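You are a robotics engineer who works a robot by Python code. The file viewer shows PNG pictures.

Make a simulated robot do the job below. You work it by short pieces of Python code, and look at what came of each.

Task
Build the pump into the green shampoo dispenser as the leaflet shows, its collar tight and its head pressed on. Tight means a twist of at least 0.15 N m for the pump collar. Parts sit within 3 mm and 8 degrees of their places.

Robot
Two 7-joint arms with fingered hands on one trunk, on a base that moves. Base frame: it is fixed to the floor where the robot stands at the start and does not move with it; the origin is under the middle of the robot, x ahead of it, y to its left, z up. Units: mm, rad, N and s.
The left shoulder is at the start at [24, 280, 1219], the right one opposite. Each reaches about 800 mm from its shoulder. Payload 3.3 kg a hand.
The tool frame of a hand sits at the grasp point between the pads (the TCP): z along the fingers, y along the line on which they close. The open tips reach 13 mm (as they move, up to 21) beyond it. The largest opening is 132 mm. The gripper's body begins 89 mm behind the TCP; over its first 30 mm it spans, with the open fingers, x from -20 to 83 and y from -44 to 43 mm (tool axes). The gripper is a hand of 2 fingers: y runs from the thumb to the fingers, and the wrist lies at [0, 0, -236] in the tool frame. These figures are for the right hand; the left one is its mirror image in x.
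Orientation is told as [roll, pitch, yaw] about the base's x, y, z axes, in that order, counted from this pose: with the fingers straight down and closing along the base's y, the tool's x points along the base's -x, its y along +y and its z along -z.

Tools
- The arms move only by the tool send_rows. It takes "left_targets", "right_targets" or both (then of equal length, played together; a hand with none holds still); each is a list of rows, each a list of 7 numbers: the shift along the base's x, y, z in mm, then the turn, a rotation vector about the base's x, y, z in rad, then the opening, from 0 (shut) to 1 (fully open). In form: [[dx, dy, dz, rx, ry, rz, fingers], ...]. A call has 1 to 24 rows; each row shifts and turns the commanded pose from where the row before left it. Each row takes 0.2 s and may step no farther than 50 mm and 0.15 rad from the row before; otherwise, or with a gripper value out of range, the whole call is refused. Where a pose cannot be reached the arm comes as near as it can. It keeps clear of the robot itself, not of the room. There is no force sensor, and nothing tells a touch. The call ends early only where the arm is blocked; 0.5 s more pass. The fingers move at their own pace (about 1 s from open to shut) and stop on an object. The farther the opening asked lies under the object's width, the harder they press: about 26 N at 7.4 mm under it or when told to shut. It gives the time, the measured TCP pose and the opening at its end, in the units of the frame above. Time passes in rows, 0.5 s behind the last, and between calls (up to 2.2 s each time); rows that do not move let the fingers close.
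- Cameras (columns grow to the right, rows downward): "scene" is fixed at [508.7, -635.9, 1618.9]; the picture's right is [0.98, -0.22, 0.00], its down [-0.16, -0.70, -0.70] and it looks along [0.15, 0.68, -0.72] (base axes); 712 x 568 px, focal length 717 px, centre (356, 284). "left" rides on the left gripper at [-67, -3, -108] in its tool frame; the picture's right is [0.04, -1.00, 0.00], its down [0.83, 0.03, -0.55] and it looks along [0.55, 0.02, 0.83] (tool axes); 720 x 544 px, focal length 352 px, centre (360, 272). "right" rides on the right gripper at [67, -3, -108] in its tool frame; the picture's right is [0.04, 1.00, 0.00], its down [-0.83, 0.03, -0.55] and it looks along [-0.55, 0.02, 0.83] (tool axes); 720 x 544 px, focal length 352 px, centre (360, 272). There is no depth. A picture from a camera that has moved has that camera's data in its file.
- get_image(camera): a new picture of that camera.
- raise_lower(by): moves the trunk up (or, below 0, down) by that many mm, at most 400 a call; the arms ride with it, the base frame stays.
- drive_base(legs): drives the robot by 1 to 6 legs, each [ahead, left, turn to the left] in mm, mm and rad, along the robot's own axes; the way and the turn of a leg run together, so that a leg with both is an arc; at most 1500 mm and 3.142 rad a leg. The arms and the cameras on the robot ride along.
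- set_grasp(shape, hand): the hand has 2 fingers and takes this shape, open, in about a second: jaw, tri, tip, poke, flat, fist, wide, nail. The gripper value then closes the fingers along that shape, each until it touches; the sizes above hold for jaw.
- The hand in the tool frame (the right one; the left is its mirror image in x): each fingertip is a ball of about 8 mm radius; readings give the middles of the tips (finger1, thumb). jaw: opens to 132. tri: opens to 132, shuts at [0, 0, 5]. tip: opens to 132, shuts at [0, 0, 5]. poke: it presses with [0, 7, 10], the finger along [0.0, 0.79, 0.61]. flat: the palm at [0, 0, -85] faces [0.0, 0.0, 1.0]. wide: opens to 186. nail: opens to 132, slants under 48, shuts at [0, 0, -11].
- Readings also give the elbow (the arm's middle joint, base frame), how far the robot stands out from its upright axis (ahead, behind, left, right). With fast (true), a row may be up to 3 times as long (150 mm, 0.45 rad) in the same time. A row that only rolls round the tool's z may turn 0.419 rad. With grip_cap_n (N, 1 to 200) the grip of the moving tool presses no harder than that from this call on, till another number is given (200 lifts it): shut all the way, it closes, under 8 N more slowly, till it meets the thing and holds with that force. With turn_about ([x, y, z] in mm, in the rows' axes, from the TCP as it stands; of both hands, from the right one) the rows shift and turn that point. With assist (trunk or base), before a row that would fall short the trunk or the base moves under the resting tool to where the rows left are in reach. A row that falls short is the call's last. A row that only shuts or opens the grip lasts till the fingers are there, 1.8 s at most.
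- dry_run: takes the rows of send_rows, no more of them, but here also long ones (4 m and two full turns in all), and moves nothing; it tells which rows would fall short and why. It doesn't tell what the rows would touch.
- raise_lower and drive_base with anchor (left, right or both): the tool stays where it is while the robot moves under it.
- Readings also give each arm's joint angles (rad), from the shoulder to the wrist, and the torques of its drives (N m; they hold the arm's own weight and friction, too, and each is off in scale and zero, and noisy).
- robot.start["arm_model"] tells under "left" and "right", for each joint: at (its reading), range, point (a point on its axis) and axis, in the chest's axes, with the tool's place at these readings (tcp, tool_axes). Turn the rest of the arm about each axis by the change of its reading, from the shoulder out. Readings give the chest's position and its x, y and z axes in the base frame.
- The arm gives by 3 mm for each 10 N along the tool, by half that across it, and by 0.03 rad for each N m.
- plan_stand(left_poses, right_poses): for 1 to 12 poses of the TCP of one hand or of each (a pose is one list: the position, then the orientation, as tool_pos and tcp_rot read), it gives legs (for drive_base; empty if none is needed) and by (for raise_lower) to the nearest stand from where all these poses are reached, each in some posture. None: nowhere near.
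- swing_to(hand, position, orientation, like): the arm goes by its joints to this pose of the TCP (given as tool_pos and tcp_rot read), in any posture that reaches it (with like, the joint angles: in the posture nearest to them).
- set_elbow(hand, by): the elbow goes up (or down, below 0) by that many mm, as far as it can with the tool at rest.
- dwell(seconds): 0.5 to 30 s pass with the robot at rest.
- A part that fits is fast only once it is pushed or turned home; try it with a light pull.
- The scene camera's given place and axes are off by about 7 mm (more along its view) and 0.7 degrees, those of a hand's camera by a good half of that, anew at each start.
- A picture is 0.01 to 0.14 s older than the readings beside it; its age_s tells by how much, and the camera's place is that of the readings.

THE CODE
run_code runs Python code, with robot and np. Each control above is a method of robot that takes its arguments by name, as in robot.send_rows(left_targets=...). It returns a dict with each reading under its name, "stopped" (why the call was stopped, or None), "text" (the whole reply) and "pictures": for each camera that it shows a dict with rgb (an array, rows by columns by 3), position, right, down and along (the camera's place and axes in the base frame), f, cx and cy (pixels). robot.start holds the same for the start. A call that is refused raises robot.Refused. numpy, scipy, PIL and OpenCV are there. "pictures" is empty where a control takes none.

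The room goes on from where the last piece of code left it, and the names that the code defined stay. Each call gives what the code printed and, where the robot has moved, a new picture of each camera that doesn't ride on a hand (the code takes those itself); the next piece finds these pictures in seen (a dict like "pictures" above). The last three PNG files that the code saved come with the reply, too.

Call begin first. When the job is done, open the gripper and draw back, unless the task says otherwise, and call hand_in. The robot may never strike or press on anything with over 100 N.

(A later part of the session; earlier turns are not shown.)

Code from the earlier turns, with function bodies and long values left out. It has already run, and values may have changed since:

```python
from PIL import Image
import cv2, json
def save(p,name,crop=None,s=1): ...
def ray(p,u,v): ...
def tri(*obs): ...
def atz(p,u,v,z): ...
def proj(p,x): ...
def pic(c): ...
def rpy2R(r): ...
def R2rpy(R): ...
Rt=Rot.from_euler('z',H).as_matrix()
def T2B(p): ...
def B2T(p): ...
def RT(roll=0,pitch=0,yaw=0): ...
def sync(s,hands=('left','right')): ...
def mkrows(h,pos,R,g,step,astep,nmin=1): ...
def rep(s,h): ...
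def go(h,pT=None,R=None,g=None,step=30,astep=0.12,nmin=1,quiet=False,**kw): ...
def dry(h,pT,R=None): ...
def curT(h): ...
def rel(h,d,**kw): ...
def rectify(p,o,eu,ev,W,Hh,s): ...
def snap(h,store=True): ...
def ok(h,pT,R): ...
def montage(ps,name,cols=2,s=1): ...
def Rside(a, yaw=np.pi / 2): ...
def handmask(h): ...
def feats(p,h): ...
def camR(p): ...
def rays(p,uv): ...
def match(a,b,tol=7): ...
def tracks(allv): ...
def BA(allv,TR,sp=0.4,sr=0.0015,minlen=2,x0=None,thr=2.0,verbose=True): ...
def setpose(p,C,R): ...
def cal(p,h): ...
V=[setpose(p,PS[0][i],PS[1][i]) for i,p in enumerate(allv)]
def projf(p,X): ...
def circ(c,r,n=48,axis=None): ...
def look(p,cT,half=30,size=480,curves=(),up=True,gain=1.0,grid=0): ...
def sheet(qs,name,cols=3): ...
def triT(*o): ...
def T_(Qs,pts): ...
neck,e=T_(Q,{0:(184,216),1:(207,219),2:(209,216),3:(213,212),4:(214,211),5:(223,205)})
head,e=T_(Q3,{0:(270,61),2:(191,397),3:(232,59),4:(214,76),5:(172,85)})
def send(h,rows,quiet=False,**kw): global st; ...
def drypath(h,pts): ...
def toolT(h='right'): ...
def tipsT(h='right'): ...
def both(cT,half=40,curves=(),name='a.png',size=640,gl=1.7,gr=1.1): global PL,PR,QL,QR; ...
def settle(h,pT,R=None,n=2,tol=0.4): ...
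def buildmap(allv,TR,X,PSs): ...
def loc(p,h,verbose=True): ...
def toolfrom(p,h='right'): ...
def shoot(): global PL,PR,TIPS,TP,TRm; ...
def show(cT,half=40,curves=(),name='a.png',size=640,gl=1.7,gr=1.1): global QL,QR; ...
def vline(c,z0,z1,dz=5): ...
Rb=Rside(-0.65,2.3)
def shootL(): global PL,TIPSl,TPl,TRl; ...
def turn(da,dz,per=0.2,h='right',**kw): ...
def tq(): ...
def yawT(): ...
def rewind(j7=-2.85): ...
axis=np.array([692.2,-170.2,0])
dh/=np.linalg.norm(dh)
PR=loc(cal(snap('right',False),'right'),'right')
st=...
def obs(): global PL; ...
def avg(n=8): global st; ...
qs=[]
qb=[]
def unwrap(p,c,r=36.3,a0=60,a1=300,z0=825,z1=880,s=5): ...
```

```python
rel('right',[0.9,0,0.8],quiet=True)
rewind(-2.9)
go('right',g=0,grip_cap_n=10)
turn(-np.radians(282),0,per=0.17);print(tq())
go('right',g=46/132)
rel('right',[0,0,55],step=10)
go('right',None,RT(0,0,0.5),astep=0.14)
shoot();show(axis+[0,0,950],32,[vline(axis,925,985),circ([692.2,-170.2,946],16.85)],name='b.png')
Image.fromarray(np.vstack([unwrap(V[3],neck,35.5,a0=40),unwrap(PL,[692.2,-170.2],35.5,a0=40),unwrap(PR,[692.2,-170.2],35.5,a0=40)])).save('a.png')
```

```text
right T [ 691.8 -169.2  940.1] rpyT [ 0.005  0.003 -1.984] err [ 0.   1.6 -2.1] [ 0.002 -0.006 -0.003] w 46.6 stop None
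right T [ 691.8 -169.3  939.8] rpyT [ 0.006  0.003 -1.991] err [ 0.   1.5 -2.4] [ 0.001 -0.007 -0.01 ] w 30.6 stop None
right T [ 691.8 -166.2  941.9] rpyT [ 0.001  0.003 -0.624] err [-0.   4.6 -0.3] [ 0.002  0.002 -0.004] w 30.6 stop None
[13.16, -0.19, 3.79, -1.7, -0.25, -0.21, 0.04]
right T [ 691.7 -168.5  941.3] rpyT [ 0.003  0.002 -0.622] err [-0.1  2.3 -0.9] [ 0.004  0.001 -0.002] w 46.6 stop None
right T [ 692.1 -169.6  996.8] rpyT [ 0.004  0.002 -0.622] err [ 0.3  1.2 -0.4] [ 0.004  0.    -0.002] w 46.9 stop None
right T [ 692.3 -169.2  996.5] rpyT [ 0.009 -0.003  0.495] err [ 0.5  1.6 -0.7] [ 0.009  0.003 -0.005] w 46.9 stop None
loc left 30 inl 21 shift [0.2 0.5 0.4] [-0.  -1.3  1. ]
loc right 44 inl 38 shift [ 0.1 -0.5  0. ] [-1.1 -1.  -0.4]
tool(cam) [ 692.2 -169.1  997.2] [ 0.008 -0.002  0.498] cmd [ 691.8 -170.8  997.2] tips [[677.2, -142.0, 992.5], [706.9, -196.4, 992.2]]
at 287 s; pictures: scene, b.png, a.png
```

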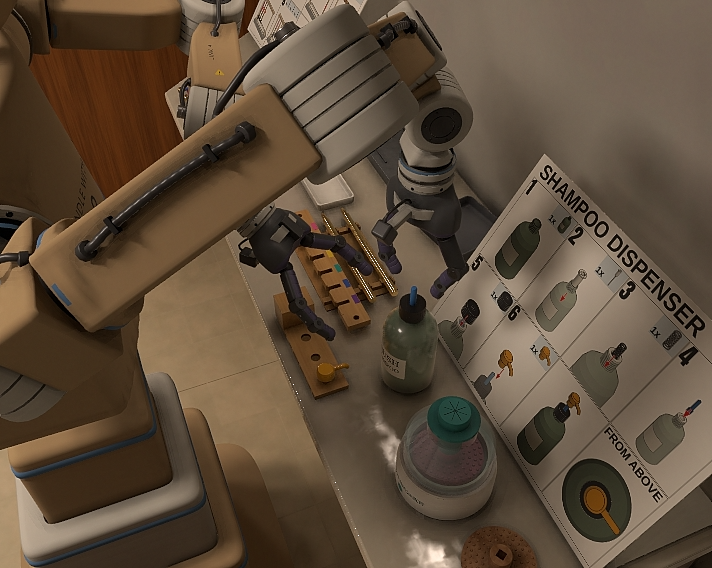

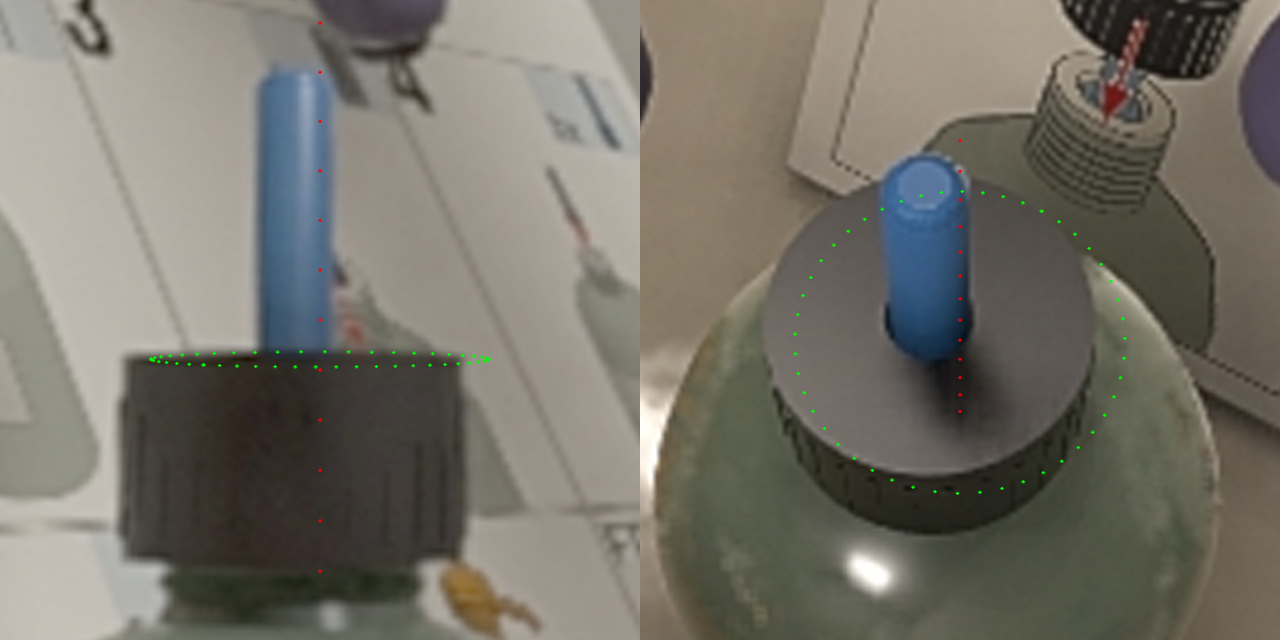

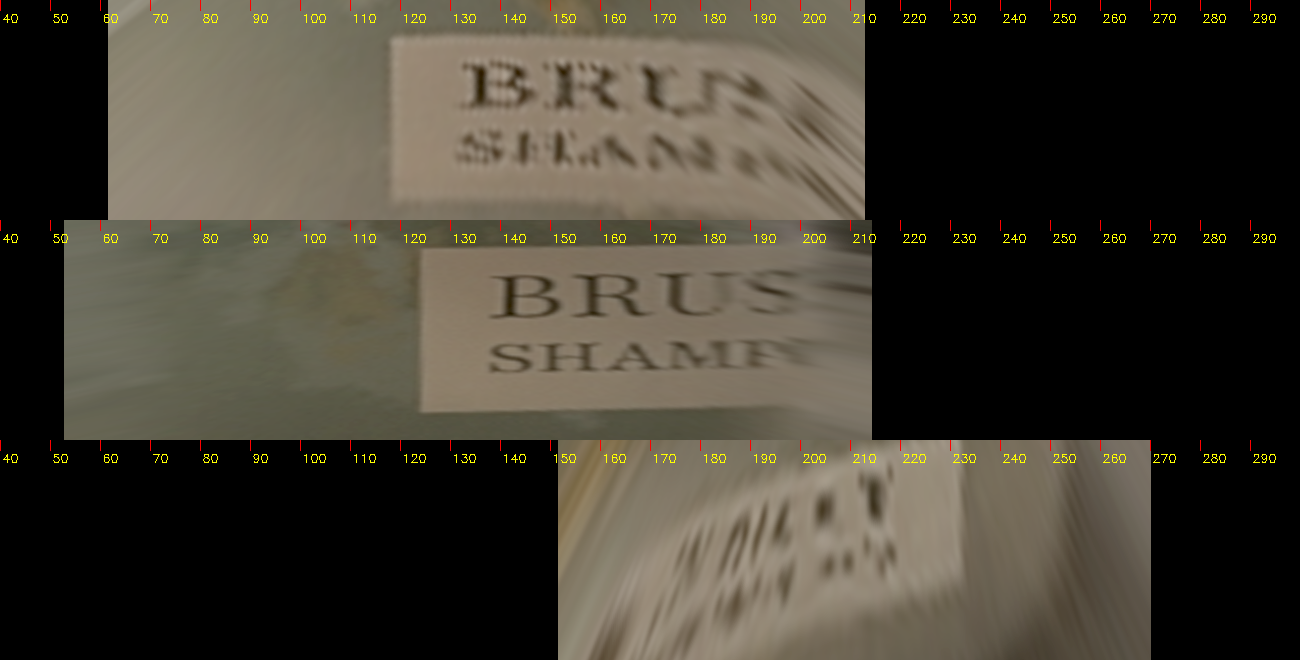

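```python
ct,e=triT((QL,294,358),(QR,929-640,323));print('collar top',ct,e)
stem,e=triT((QL,294,70),(QR,925-640,185));print('stem top',stem,e)
Image.fromarray(np.vstack([unwrap(V[3],neck,35.5,a0=40),unwrap(PL,ct,35.5,a0=40),unwrap(PR,ct,35.5,a0=40)])).save('a.png')
go('right',[670,-200,1010])
go('left',[575,-55,925],Rside(-0.72,2.3),g=1.0);go('left',[528,-45,890],Rb)
Rg=RT(0,0,0.5)
drypath('right',[([600,-150,990],Rg),([580,-139,870],Rg),([580,-139,826],Rg)])
go('right',[600,-160,1000],Rg,g=38/132);go('right',[580,-139,900],step=20);go('right',[580,-139,850],step=12)
shoot();show(head-[0,0,3],40,[circ(head,12.5),TIPS,vline(head,800,830)],name='b.png')
```

```text
collar top [ 692.  -166.5  946. ] [0.2, 0.2]
stem top [ 692.2 -166.7  974.7] [0.2, 0.2]
right T [ 672.  -199.1 1007.2] rpyT [ 0.008 -0.006  0.493] err [ 2.   0.9 -2.8] [ 0.01   0.    -0.007] w 46.9 stop None
left T [577.8 -53.7 921.4] rpyT [2.000e-03 7.210e-01 2.304e+00] err [ 2.8  1.3 -3.6] [-0.002  0.     0.003] w 131.1 stop None
left T [532.4 -44.7 886.9] rpyT [1.000e-03 6.500e-01 2.303e+00] err [ 4.4  0.3 -3.1] [-0.001  0.     0.002] w 131.1 stop None
every row is in reach
right fingertips at the last pose, as now bent (base frame): [[576.0, -10.0, 820.0], [615.0, -59.0, 821.0]]
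right T [ 600.  -159.   999.6] rpyT [ 0.006 -0.003  0.493] err [ 0.   1.  -0.4] [ 0.007  0.001 -0.007] w 35.8 stop None
right T [ 578.7 -136.6  898.9] rpyT [ 0.007 -0.002  0.493] err [-1.3  2.4 -1.1] [ 0.007  0.003 -0.007] w 35.7 stop None
right T [ 578.9 -135.8  849. ] rpyT [ 0.009 -0.002  0.493] err [-1.1  3.2 -1. ] [ 0.008  0.004 -0.007] w 35.7 stop None
loc left 18 inl 12 shift [ 0.2 -0.3  0.4] [-0.4 -0.8  0.5]
loc right few 4
tool(cam) [ 578.4 -136.5  850.6] [ 0.009 -0.003  0.492] cmd [ 580. -139.  850.] tips [[565.7, -112.4, 844.0], [590.8, -160.2, 845.4]]
at 294 s; pictures: scene, a.png, b.png
```

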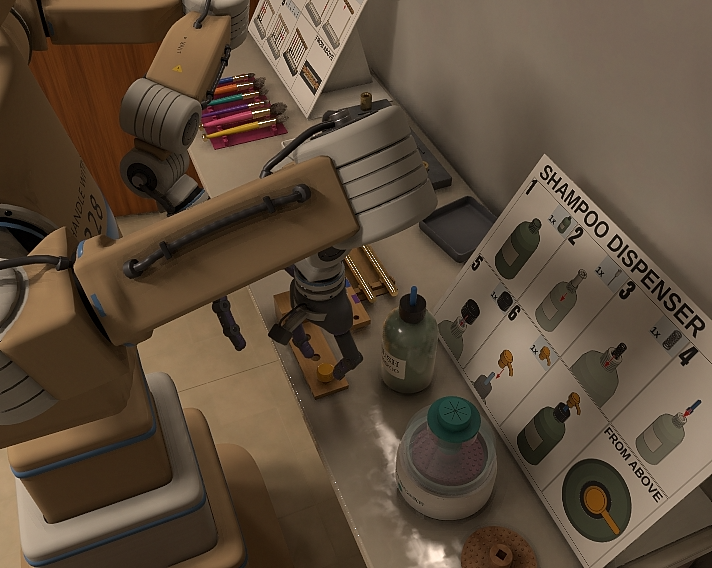

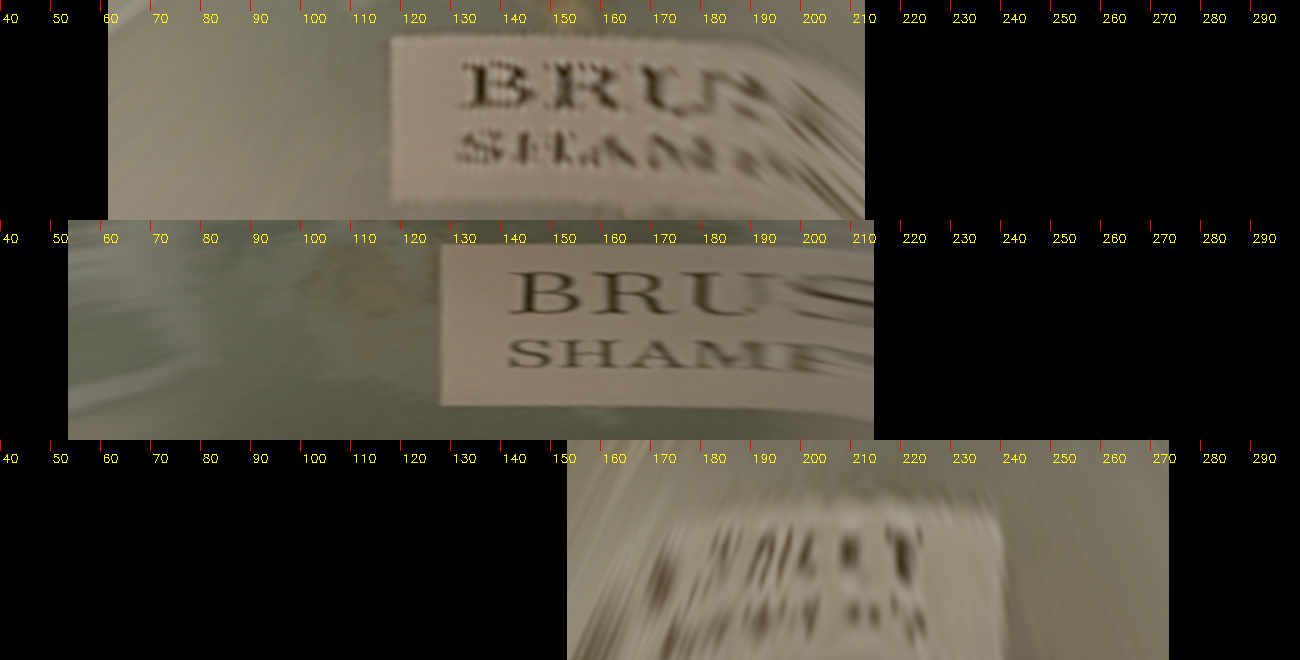

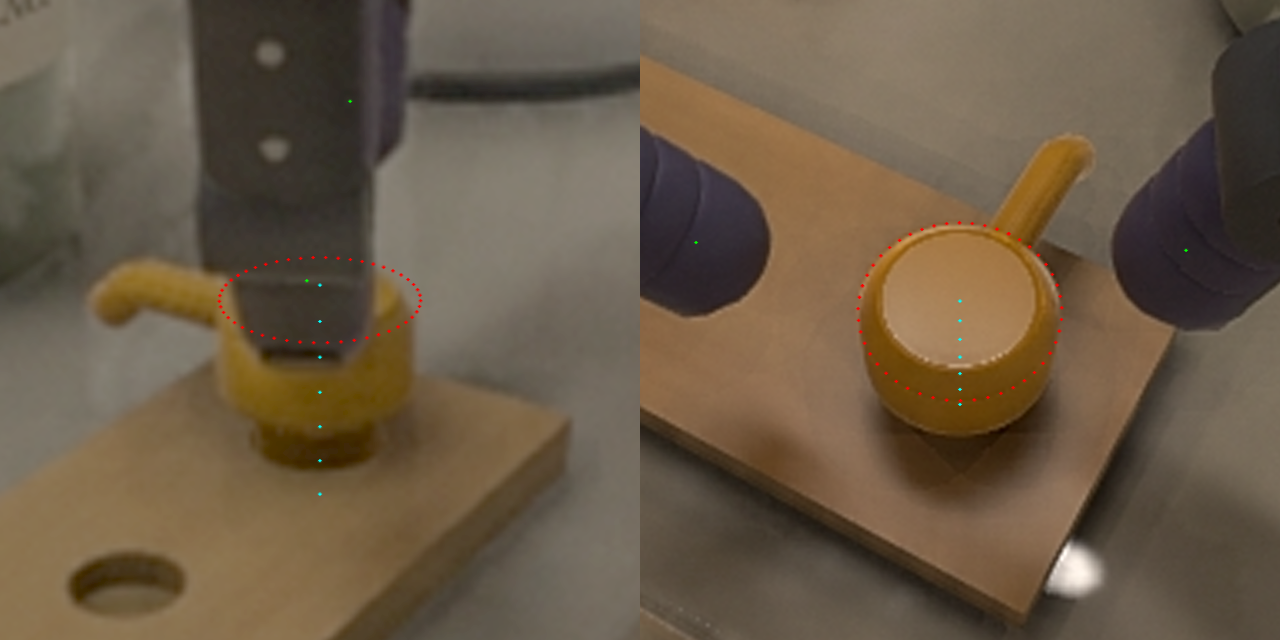

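```python
tip=B2T(atz(QR,1074-640,153,820));print(tip,np.degrees(np.arctan2(*(tip-head)[[1,0]])))
rel('right',[2.0,-1.1,-23.2],step=6)
go('right',g=31/132)
shoot();show(head-[0,0,6],30,[circ(head,9.6),TIPS,vline(head,800,830)],name='b.png')
```

```text
[ 614.3 -136.8  820. ] 1.35988179092941
right T [ 580.9 -138.   826.2] rpyT [0.009 0.    0.493] err [-1.1  2.1 -0.6] [ 0.007  0.006 -0.007] w 35.7 stop None
right T [ 581.  -138.   826.6] rpyT [ 0.009 -0.002  0.493] err [-1.   2.1 -0.2] [ 0.008  0.004 -0.007] w 30.9 stop None
loc left 25 inl 15 shift [-0.  -0.2  0.5] [-1.  -0.8  0.9]
loc right few 2
tool(cam) [ 580.1 -136.9  826.7] [ 0.01  -0.003  0.493] cmd [ 582.  -140.1  826.8] tips [[568.8, -116.6, 822.1], [592.1, -157.5, 821.5]]
at 296 s; pictures: scene, b.png
```

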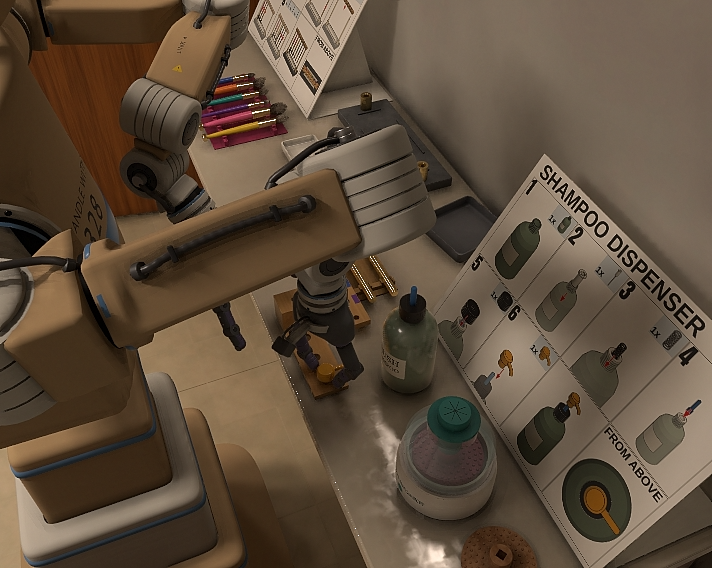

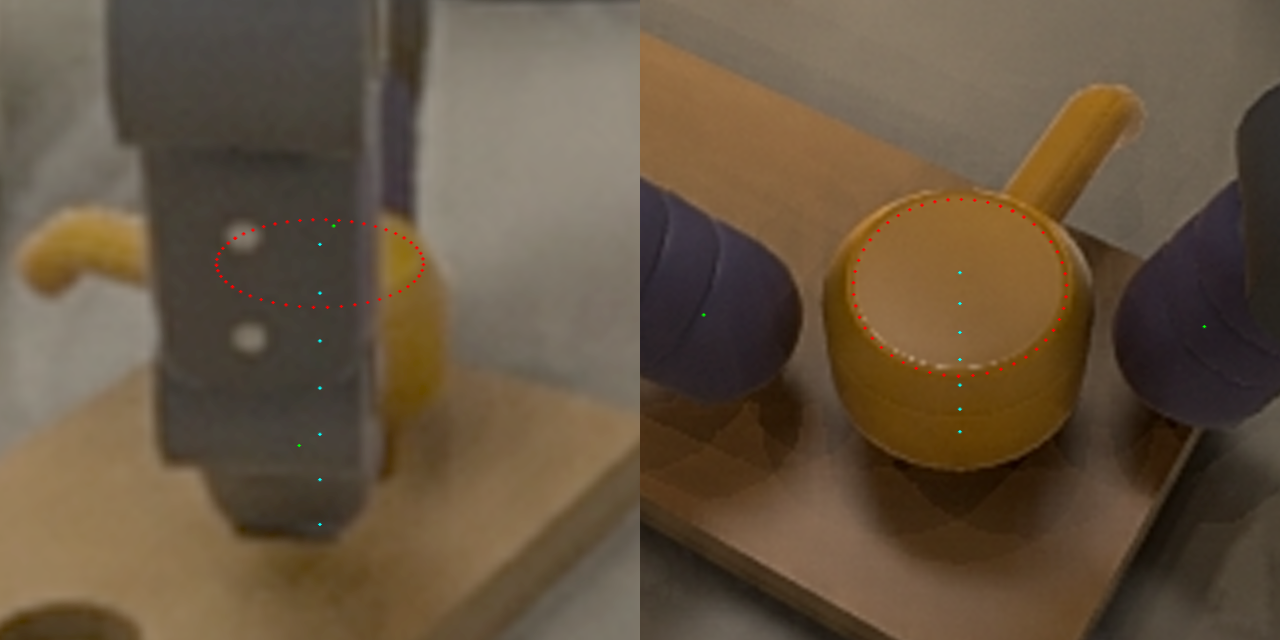

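```python
go('right',g=0,grip_cap_n=12)
shoot();show(head-[0,0,6],30,[circ(head,9.6),TIPS,vline(head,800,830)],name='b.png')
rel('right',[0,0,15],step=4);rel('right',[0,0,55],step=12)
go('right',None,RT(0,0,-0.4))
shoot();show([580.6,-137.6,885],30,[TIPS,vline(head,860,905)],name='a.png')
```

```text
right T [ 581.  -138.   826.6] rpyT [ 0.009 -0.002  0.493] err [-1.   2.1 -0.2] [ 0.008  0.004 -0.007] w 22.2 stop None
loc left 23 inl 14 shift [0.2 0.  0.4] [-0.4 -1.   0. ]
loc right few 1
tool(cam) [ 580.1 -136.9  826.6] [ 0.01  -0.003  0.493] cmd [ 582.  -140.1  826.8] tips [[572.0, -121.9, 823.6], [588.3, -153.2, 823.1]]
right T [ 580.6 -137.9  842.6] rpyT [ 0.009 -0.004  0.493] err [-1.4  2.2  0.8] [ 0.01   0.002 -0.007] w 22.2 stop None
right T [ 580.9 -138.8  896.2] rpyT [ 0.009 -0.004  0.493] err [-1.1  1.3 -0.6] [ 0.01   0.002 -0.007] w 22.2 stop None
right T [ 581.3 -137.8  895.1] rpyT [ 0.003 -0.003 -0.405] err [-0.7  2.3 -1.7] [ 0.002 -0.004 -0.005] w 22.2 stop None
loc left 21 inl 11 shift [ 0.3 -0.   0.4] [-0.1 -0.8 -0. ]
loc right 8 inl 3 shift [-0.4 -0.4 -0.4] [-0.7  1.  -0.8]
tool(cam) [ 582.  -137.5  895.7] [ 0.002 -0.003 -0.405] cmd [ 582.  -140.1  896.8] tips [[588.7, -121.8, 892.6], [574.3, -154.1, 892.3]]
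at 302 s; pictures: scene, b.png, a.png
```

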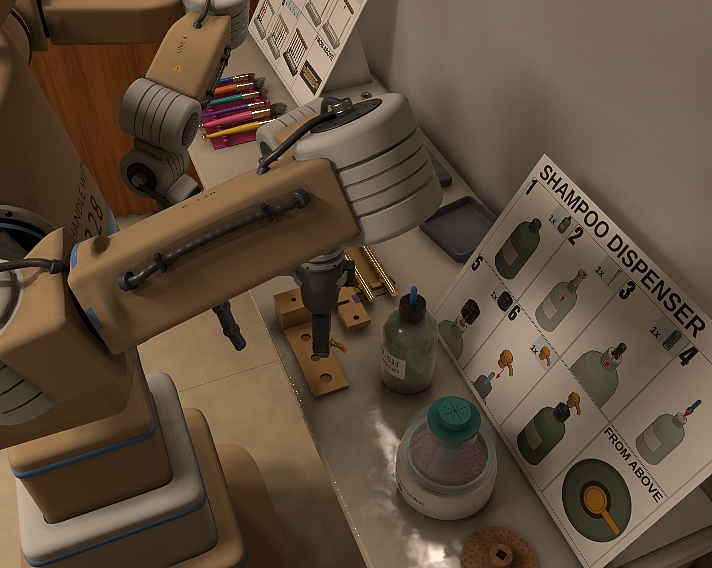

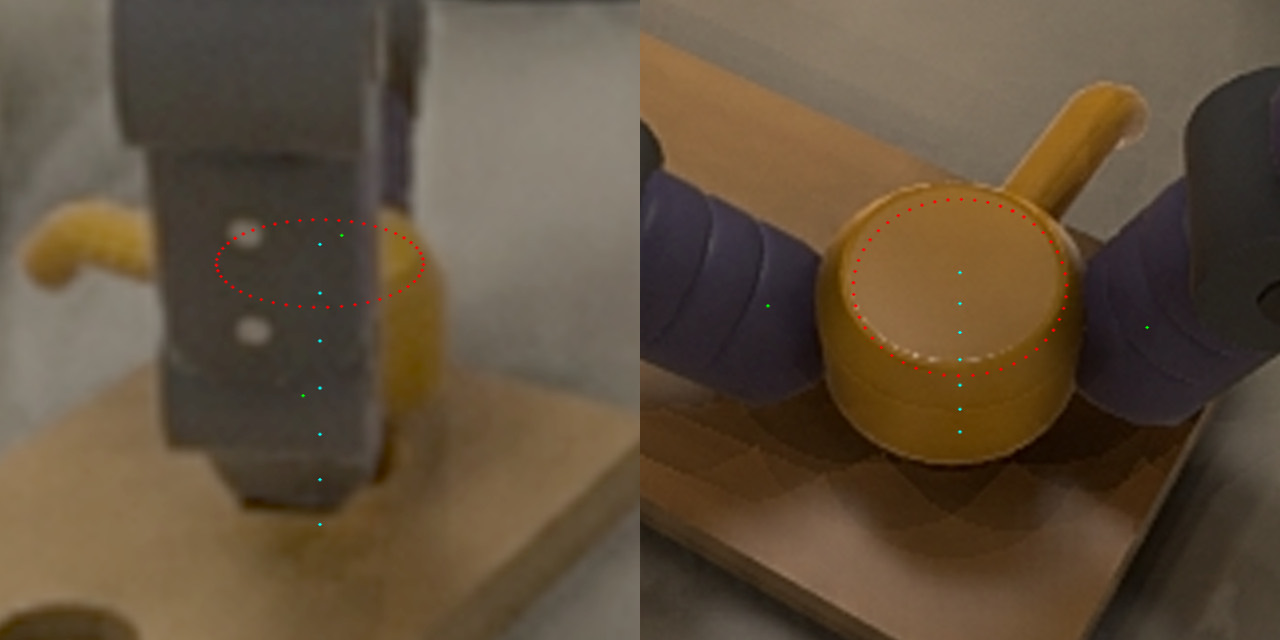

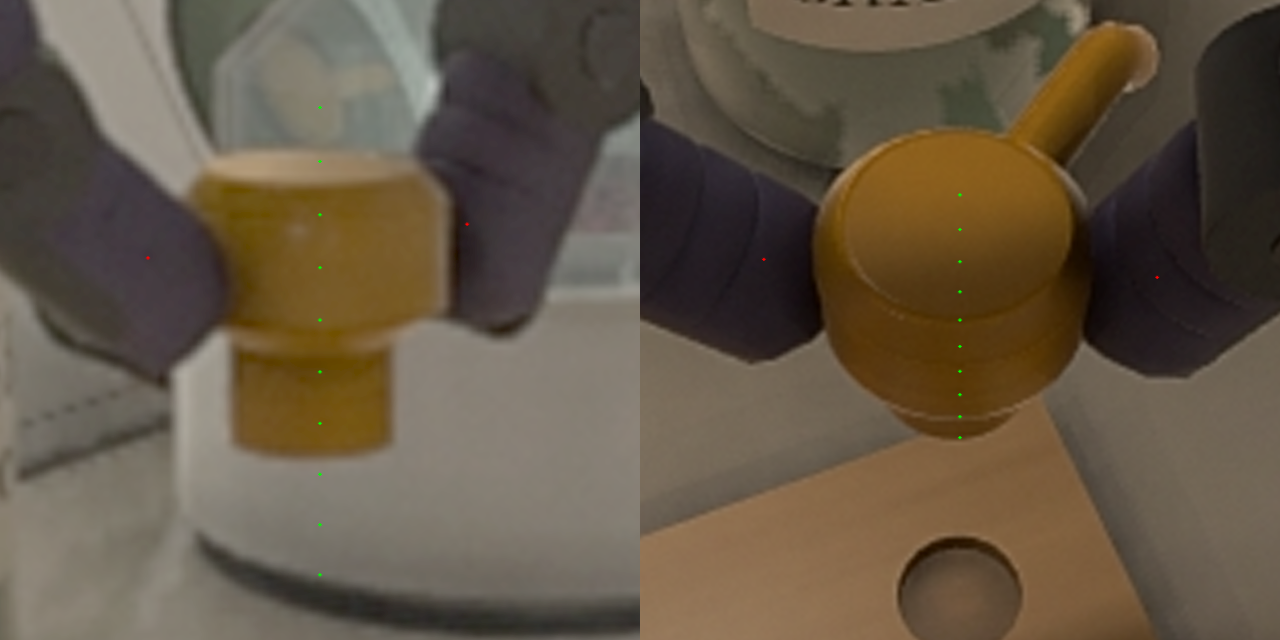

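```python
Rf=RT(0,0,-1.034)
go('right',[595,-150,1020],step=20);go('right',[692,-168.3,1020],Rf,step=20)
go('left',[575,-55,930],Rside(-0.72,2.3))
Re=Rside(-0.85,2.3)
o,t=ok('left',[618,-85,958],Re);print(t)
if o: go('left',[618,-85,958],Re)
go('right',[692,-168.3,1003],step=6)
shoot();show(stem+[0,0,3],35,[vline(stem,945,1005),circ(stem,3.6)],size=760)
```

```text
right T [ 594.6 -149.1 1020.4] rpyT [ 0.004 -0.002 -0.405] err [-0.4  0.9  0.4] [ 0.003 -0.003 -0.005] w 21.9 stop None
right T [ 691.2 -166.5 1018.3] rpyT [ 1.000e-03  3.000e-03 -1.043e+00] err [-0.8  1.8 -1.7] [ 0.003  0.001 -0.009] w 21.9 stop None
left T [578.9 -55.3 929.2] rpyT [2.000e-03 7.170e-01 2.303e+00] err [ 3.9 -0.3 -0.8] [0.001 0.003 0.002] w 131.1 stop None
every row is in reach
left fingertips at the last pose, as now bent (base frame): [[584.0, -37.0, 953.0], [675.0, 80.0, 953.0]]
left T [622.3 -85.9 955.4] rpyT [-0.004  0.85   2.299] err [ 4.3 -0.9 -2.6] [ 0.002 -0.002  0.002] w 131.1 stop None
right T [ 693.1 -166.6 1001.6] rpyT [ 4.000e-03 -1.000e-03 -1.039e+00] err [ 1.1  1.7 -1.4] [ 0.002 -0.004 -0.005] w 21.9 stop None
loc left 26 inl 19 shift [0.4 0.4 0.5] [ 0.5 -2.1  1.5]
loc right 44 inl 38 shift [0.  0.3 0.7] [ 0.8 -0.6 -0.4]
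tool(cam) [ 691.7 -166.1 1002.4] [ 5.000e-03 -1.000e-03 -1.038e+00] cmd [ 692.  -168.3 1003. ] tips [[707.5, -156.4, 997.3], [675.7, -174.9, 998.9]]
at 309 s; pictures: scene, a.png
```

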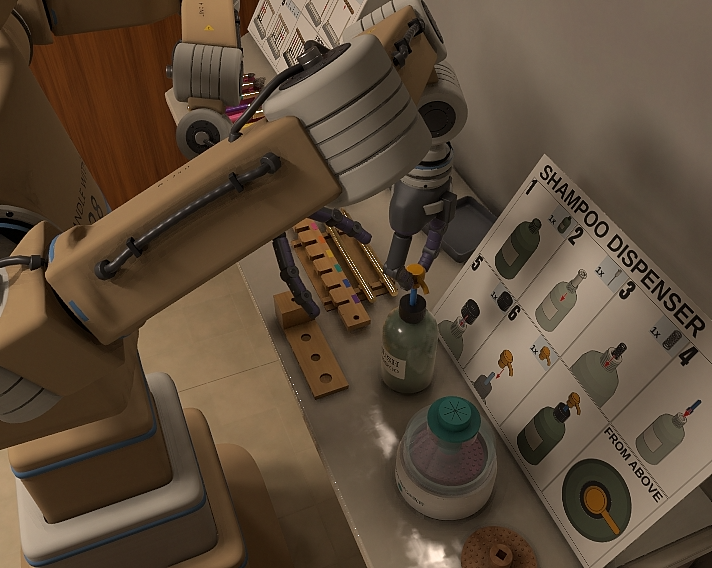

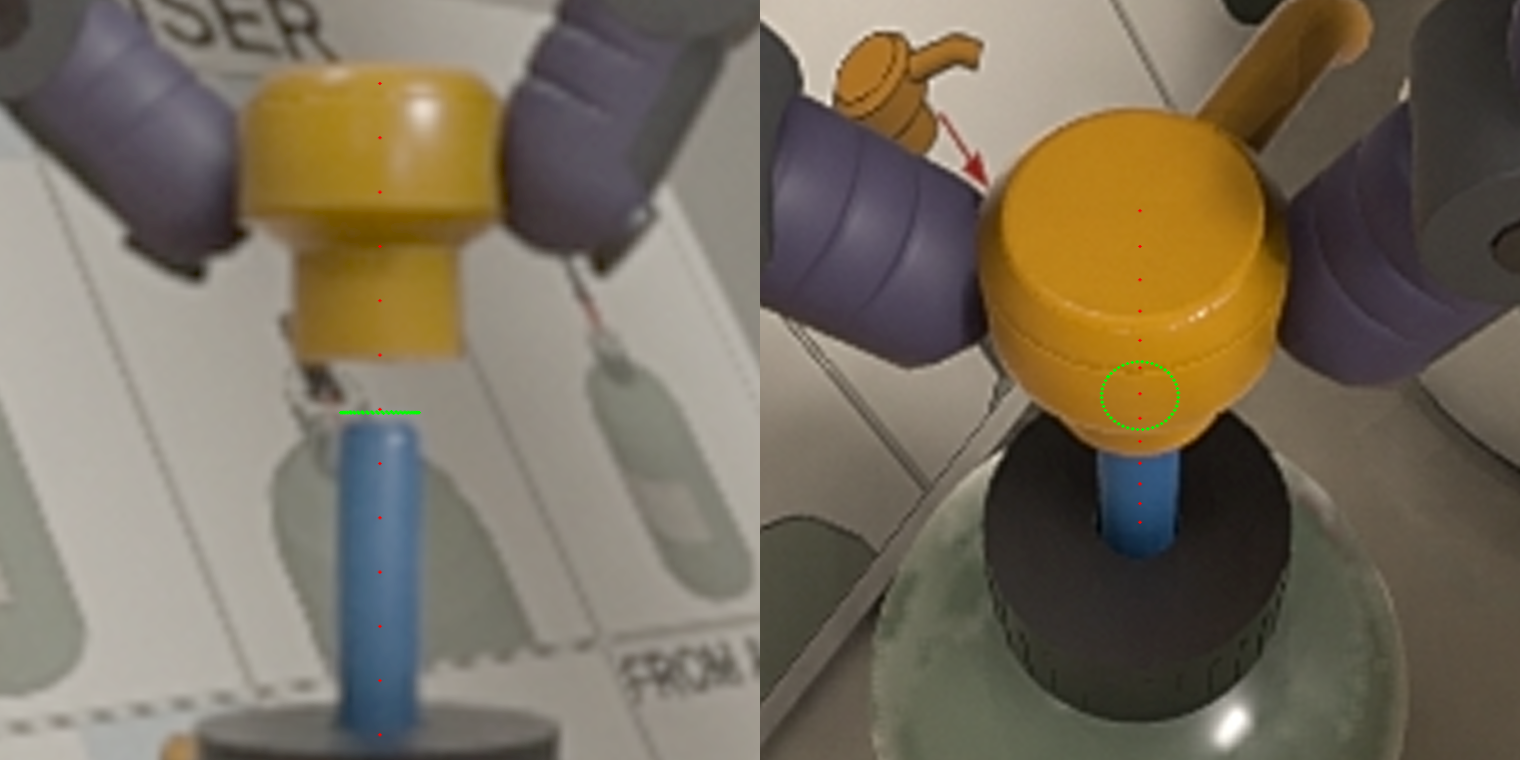

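```python
QL1=QL
for yw in (1.3,1.45,1.57):
    R_=Rside(-0.85,yw);pt=np.array([stem[0]+112*np.cos(yw)-3,stem[1]+112*np.sin(yw),960])
    o,t=ok('left',pt,R_);print(yw,t)
    if o: break
mid=(1.0*yw+2.3)/2
go('left',[stem[0]+120*np.cos(mid)-3,stem[1]+120*np.sin(mid),960],Rside(-0.85,mid));go('left',pt,R_)
shoot();show(stem+[0,0,3],35,[vline(stem,945,1005),circ(stem,3.6)],size=760)
print(B2T(QL1['right']*100),B2T(QL['right']*100),B2T(QR['right']*100))
```

```text
1.3 every row is in reach
left fingertips at the last pose, as now bent (base frame): [[647.0, 69.0, 955.0], [796.0, 56.0, 955.0]]
left T [663.1 -50.2 958.8] rpyT [-0.002  0.843  1.806] err [ 1.2 -0.3 -1.2] [0.007 0.002 0.007] w 131.2 stop None
left T [721.9 -59.3 957.7] rpyT [1.000e-03 8.450e-01 1.302e+00] err [ 2.8 -0.5 -2.3] [0.005 0.    0.001] w 131.2 stop None
loc left 13 inl 7 shift [-0.3 -0.   0.7] [-0.2 -0.8 -1. ]
loc right 50 inl 37 shift [-0.   0.4  0.6] [ 0.4 -0.6  0. ]
tool(cam) [ 691.7 -165.7 1002.6] [ 0.005 -0.002 -1.038] cmd [ 692.  -168.3 1003. ] tips [[707.5, -156.0, 997.5], [675.7, -174.5, 999.1]]
[-76.7 -64.2   0. ] [-95.7  29.    0. ] [-83.6 -54.9   0. ]
at 312 s; pictures: scene, a.png
```

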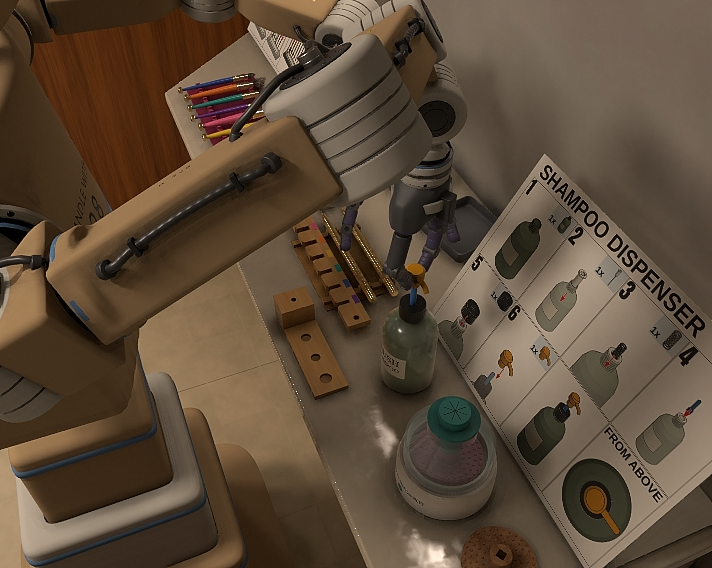

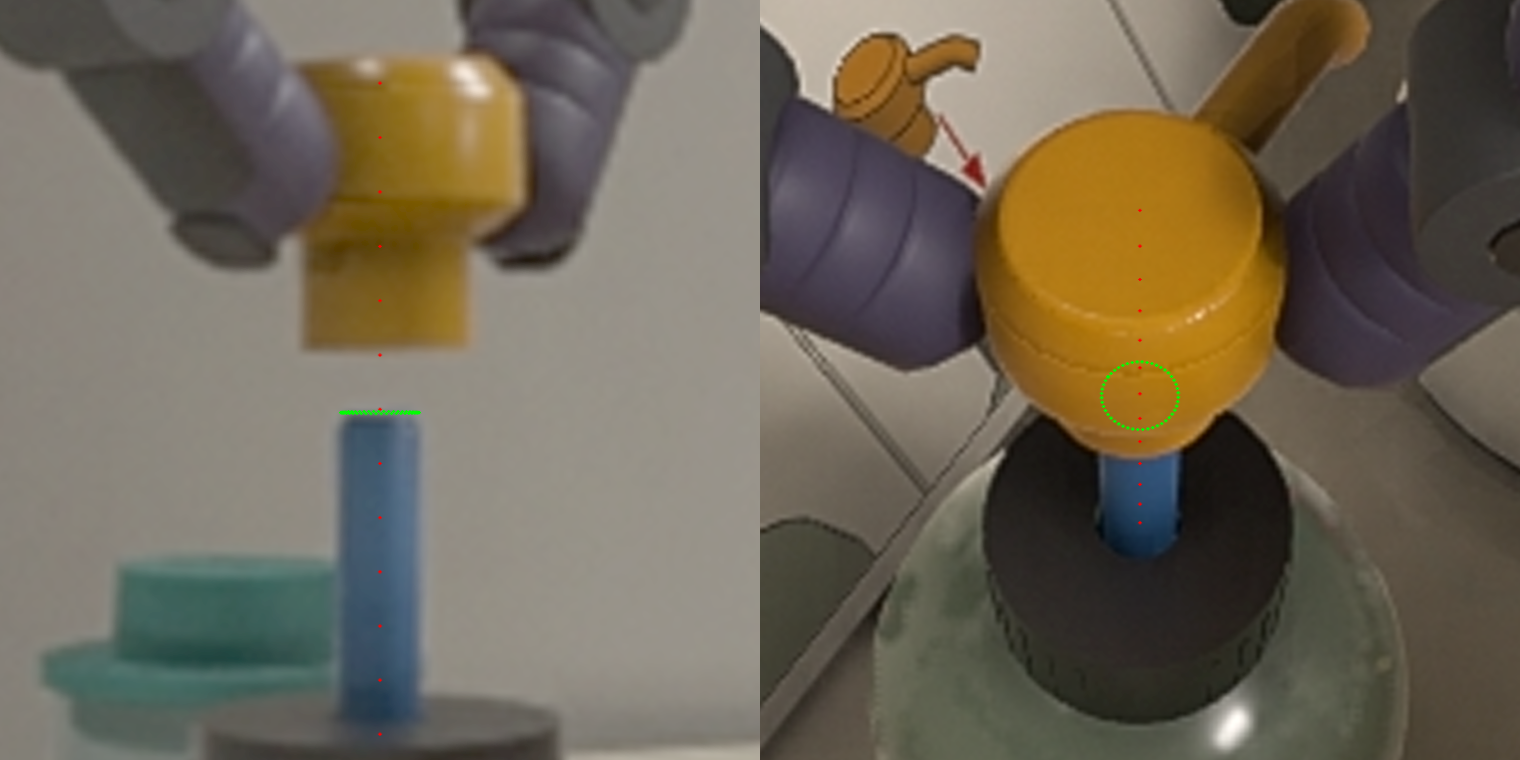

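```python
def profile(q,kind,rows):
    im=q['rgb'].astype(float);s=(im[...,0]-im[...,2])/(im.sum(2)+20)
    out=[]
    D=np.linalg.norm(T2B(stem)-q['position']);k=D/q['f']
    for r_ in rows:
        v=s[r_-4:r_+5].mean(0);c=q['rgb'].shape[1]//2
        if kind=='stem': v=-v
        pk=np.median(v[c-20:c+20]);bg=0.05 if kind=='head' else -0.05
        th=(pk+bg)/2;l=c;rr=c
        while v[l]>th and l>0:l-=1
        while v[rr]>th and rr<len(v)-1:rr+=1
        out.append((r_,round(((l+rr)/2+.5-c)*k,2),round((rr-l)*k,1)))
    print(kind,out)
for q in (QL1,QL):
    profile(q,'head',[80,110,140,170,200,260,290,320,340]);profile(q,'stem',[445,480,540,600,660])
sheet([look(PL,stem+[0,0,15],22,800,[vline(stem,945,1005,1)],gain=1.7)],'a.png',1)
```

```text
head [(80, np.float64(-0.41), np.float64(19.0)), (110, np.float64(-5.02), np.float64(14.0)), (140, np.float64(-4.79), np.float64(15.2)), (170, np.float64(-0.18), np.float64(24.0)), (200, np.float64(0.0), np.float64(24.2)), (260, np.float64(-0.23), np.float64(14.4)), (290, np.float64(-0.23), np.float64(14.6)), (320, np.float64(-0.23), np.float64(14.6)), (340, np.float64(-0.18), np.float64(15.0))]
stem [(445, np.float64(-0.05), np.float64(7.6)), (480, np.float64(0.09), np.float64(8.0)), (540, np.float64(0.09), np.float64(7.8)), (600, np.float64(-0.05), np.float64(7.6)), (660, np.float64(0.05), np.float64(7.2))]
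head [(80, np.float64(0.0), np.float64(13.0)), (110, np.float64(1.57), np.float64(12.4)), (140, np.float64(1.84), np.float64(11.1)), (170, np.float64(4.28), np.float64(16.0)), (200, np.float64(3.59), np.float64(15.9)), (260, np.float64(0.6), np.float64(14.0)), (290, np.float64(0.74), np.float64(14.1)), (320, np.float64(0.74), np.float64(14.3)), (340, np.float64(0.69), np.float64(14.6))]
stem [(445, np.float64(0.0), np.float64(7.1)), (480, np.float64(0.0), np.float64(7.1)), (540, np.float64(0.05), np.float64(7.2)), (600, np.float64(-10.04), np.float64(27.2)), (660, np.float64(-0.28), np.float64(7.6))]
at 312 s; pictures: a.png
```

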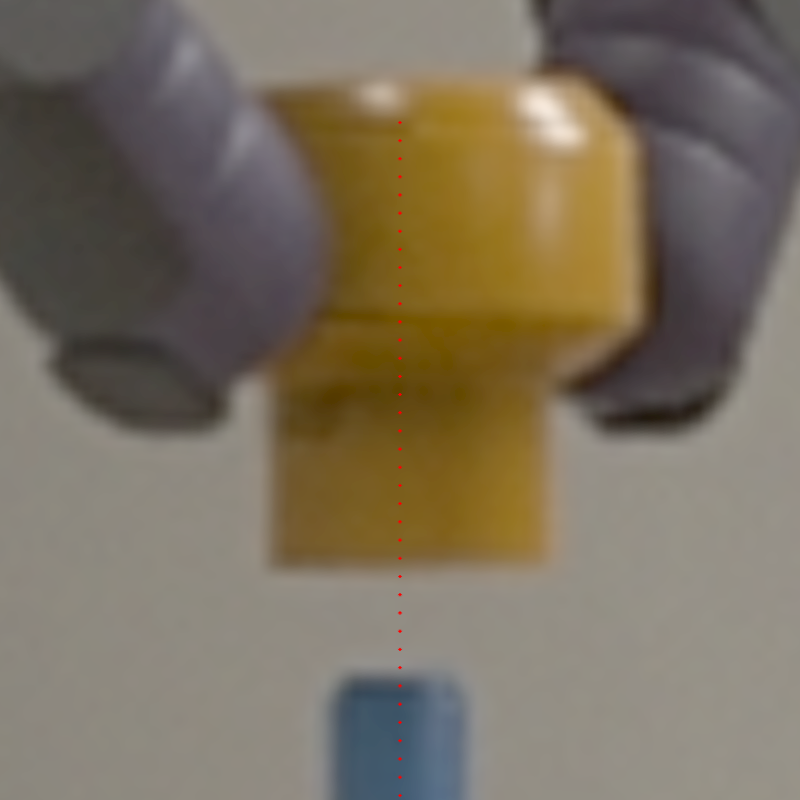

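```python
rel('right',[0.45,-0.9,-4.5],step=2.5)
shoot();show(stem+[0,0,3],35,[vline(stem,945,1005),circ(stem,3.6)],size=760)
profile(QL,'head',[320,350,380]);profile(QL,'stem',[445,480,520])
```

```text
right T [ 692.8 -166.6  997.9] rpyT [ 4.000e-03 -1.000e-03 -1.039e+00] err [ 0.4  2.6 -0.6] [ 0.002 -0.004 -0.005] w 21.9 stop None
loc left 10 inl 5 shift [-0.1  0.1  0.2] [-0.1  0.1 -0.3]
loc right 43 inl 35 shift [0.  1.  0.9] [ 1.  -1.4  0.5]
tool(cam) [ 693.  -166.5  999.2] [ 3.000e-03  1.000e-03 -1.038e+00] cmd [ 692.4 -169.2  998.5] tips [[708.8, -156.8, 994.1], [677.0, -175.3, 995.8]]
head [(320, np.float64(-0.97), np.float64(14.4)), (350, np.float64(-0.88), np.float64(14.4)), (380, np.float64(-0.92), np.float64(14.3))]
stem [(445, np.float64(-0.18), np.float64(6.9)), (480, np.float64(-0.23), np.float64(7.2)), (520, np.float64(-0.23), np.float64(7.2))]
at 313 s; pictures: scene, a.png
```

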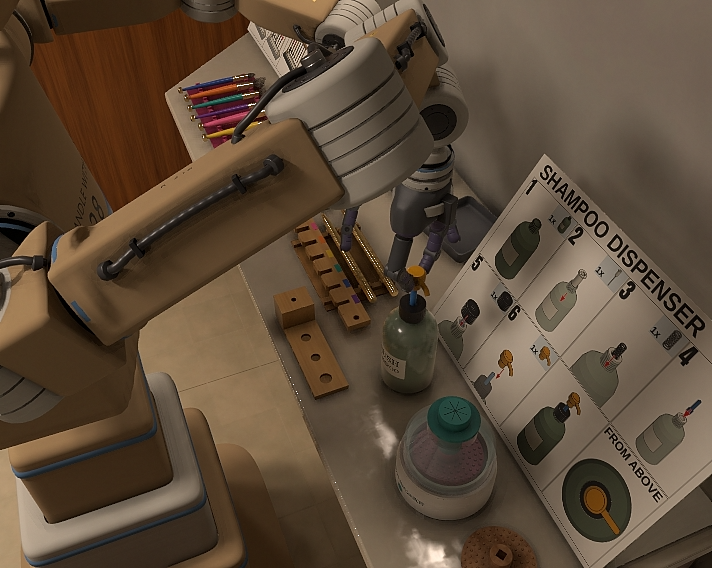

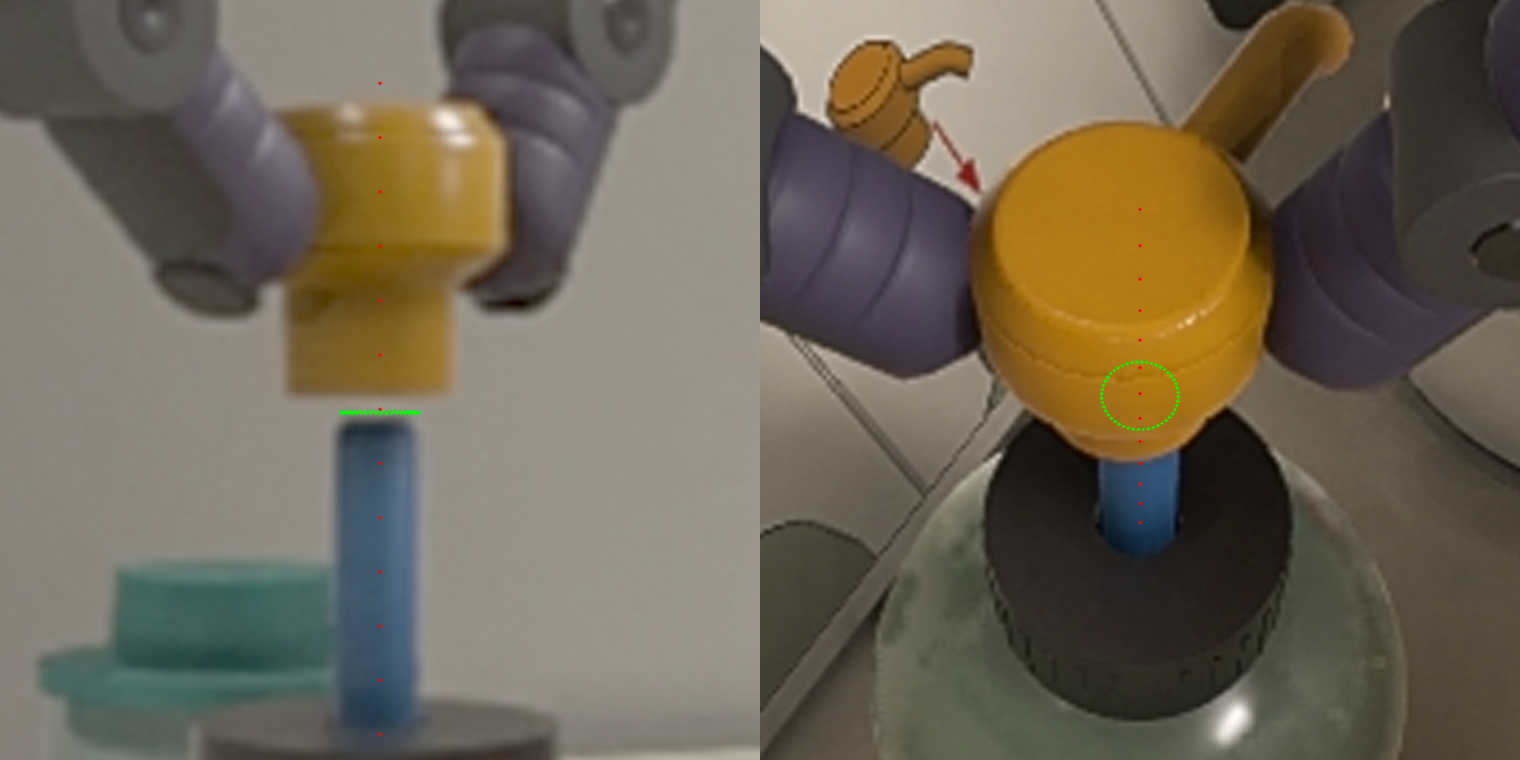

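```python
rel('right',[-0.85,-0.5,-0.8])
shoot();show(stem+[0,0,3],35,[vline(stem,945,1005),circ(stem,3.6)],size=760)
profile(QL,'head',[330,360,385]);profile(QL,'stem',[445,480,520]);profile(QR,'head',[435,443,450]);profile(QR,'stem',[480,500,520])
```

```text
right T [ 691.5 -167.7  997.9] rpyT [ 4.000e-03 -1.000e-03 -1.039e+00] err [-0.1  2.   0.2] [ 0.002 -0.004 -0.005] w 21.9 stop None
loc left 13 inl 9 shift [-0.2  0.1  0.3] [-0.4 -0.1 -0.1]
loc right 47 inl 37 shift [ 0.6  0.3 -0.6] [ 0.9 -1.1  1.5]
tool(cam) [ 691.5 -166.9  998.1] [ 0.005  0.    -1.037] cmd [ 691.6 -169.7  997.7] tips [[707.3, -157.2, 993.0], [675.5, -175.8, 994.6]]
head [(330, np.float64(-0.28), np.float64(14.3)), (360, np.float64(-0.18), np.float64(14.3)), (385, np.float64(-0.14), np.float64(14.2))]
stem [(445, np.float64(-0.18), np.float64(6.4)), (480, np.float64(-0.18), np.float64(7.1)), (520, np.float64(-0.18), np.float64(7.3))]
head [(435, np.float64(0.23), np.float64(16.5)), (443, np.float64(0.38), np.float64(14.9)), (450, np.float64(0.42), np.float64(13.7))]
stem [(480, np.float64(0.7), np.float64(7.9)), (500, np.float64(0.66), np.float64(7.6)), (520, np.float64(0.38), np.float64(7.6))]
at 314 s; pictures: scene, a.png
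```

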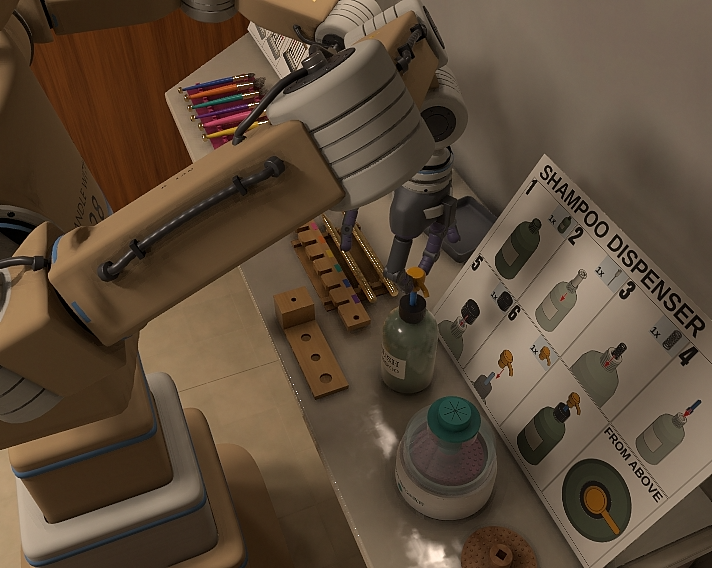

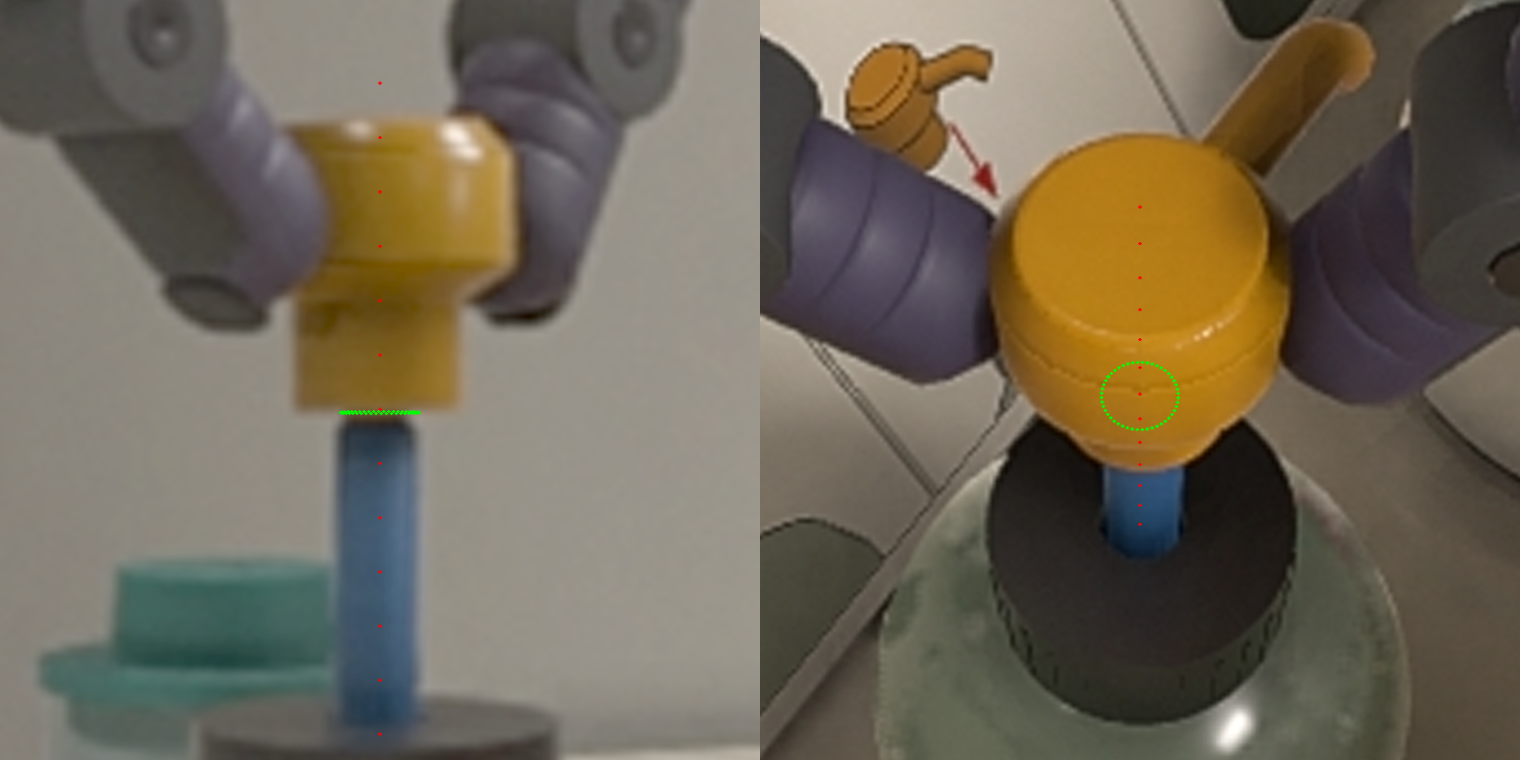

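```python
t_free=avg(4)
qs=[]
def obs2():
    global PL
    PL=loc(cal(snap('left',False),'left'),'left',False)
    qs.append(look(PL,[stem[0],stem[1],970],35,450,[vline(stem,945,1005)],gain=1.7))
for i in range(4):
    rel('right',[0,0,-3],step=1.5);print(tq(),'F~',round((t_free[0]-tq()[0])/0.42,1));obs2()
    if t_free[0]-tq()[0]>5: break
sheet(qs,'a.png',4)
```

```text
j7 [0.09 0.08 0.08 0.08] mean [12.858  0.462  3.78  -1.81  -0.115 -0.06   0.082] left [ 1.5252e+01 -1.0000e-01  3.7150e+00 -1.6780e+00  7.8200e-01  4.5000e-01
 -1.2000e-02]
right T [ 691.6 -167.9  996.3] rpyT [ 4.000e-03 -1.000e-03 -1.039e+00] err [-0.   1.8  1.6] [ 0.002 -0.004 -0.005] w 21.9 stop None
[12.2, 0.52, 3.77, -2.18, -0.04, -0.04, 0.04] F~ 1.6
right T [ 692.4 -168.5  992.6] rpyT [ 6.000e-03 -1.000e-03 -1.039e+00] err [0.8 1.2 0.9] [ 0.003 -0.005 -0.005] w 21.8 stop None
[11.29, 0.66, 3.19, -1.25, -0.04, -0.15, 0.05] F~ 3.7
right T [ 691.9 -167.5  990.3] rpyT [ 0.006 -0.003 -1.039] err [0.3 2.2 1.6] [ 0.002 -0.007 -0.005] w 21.9 stop None
[10.93, 0.36, 3.25, -1.79, -0.08, -0.07, 0.09] F~ 4.6
right T [ 693.  -167.1  989.7] rpyT [ 8.000e-03 -1.000e-03 -1.037e+00] err [1.4 2.6 4. ] [ 0.004 -0.007 -0.003] w 21.9 stop None
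[8.97, 0.29, 2.67, -0.64, 0.01, -0.15, 0.11] F~ 9.3
at 319 s; pictures: scene, a.png
```

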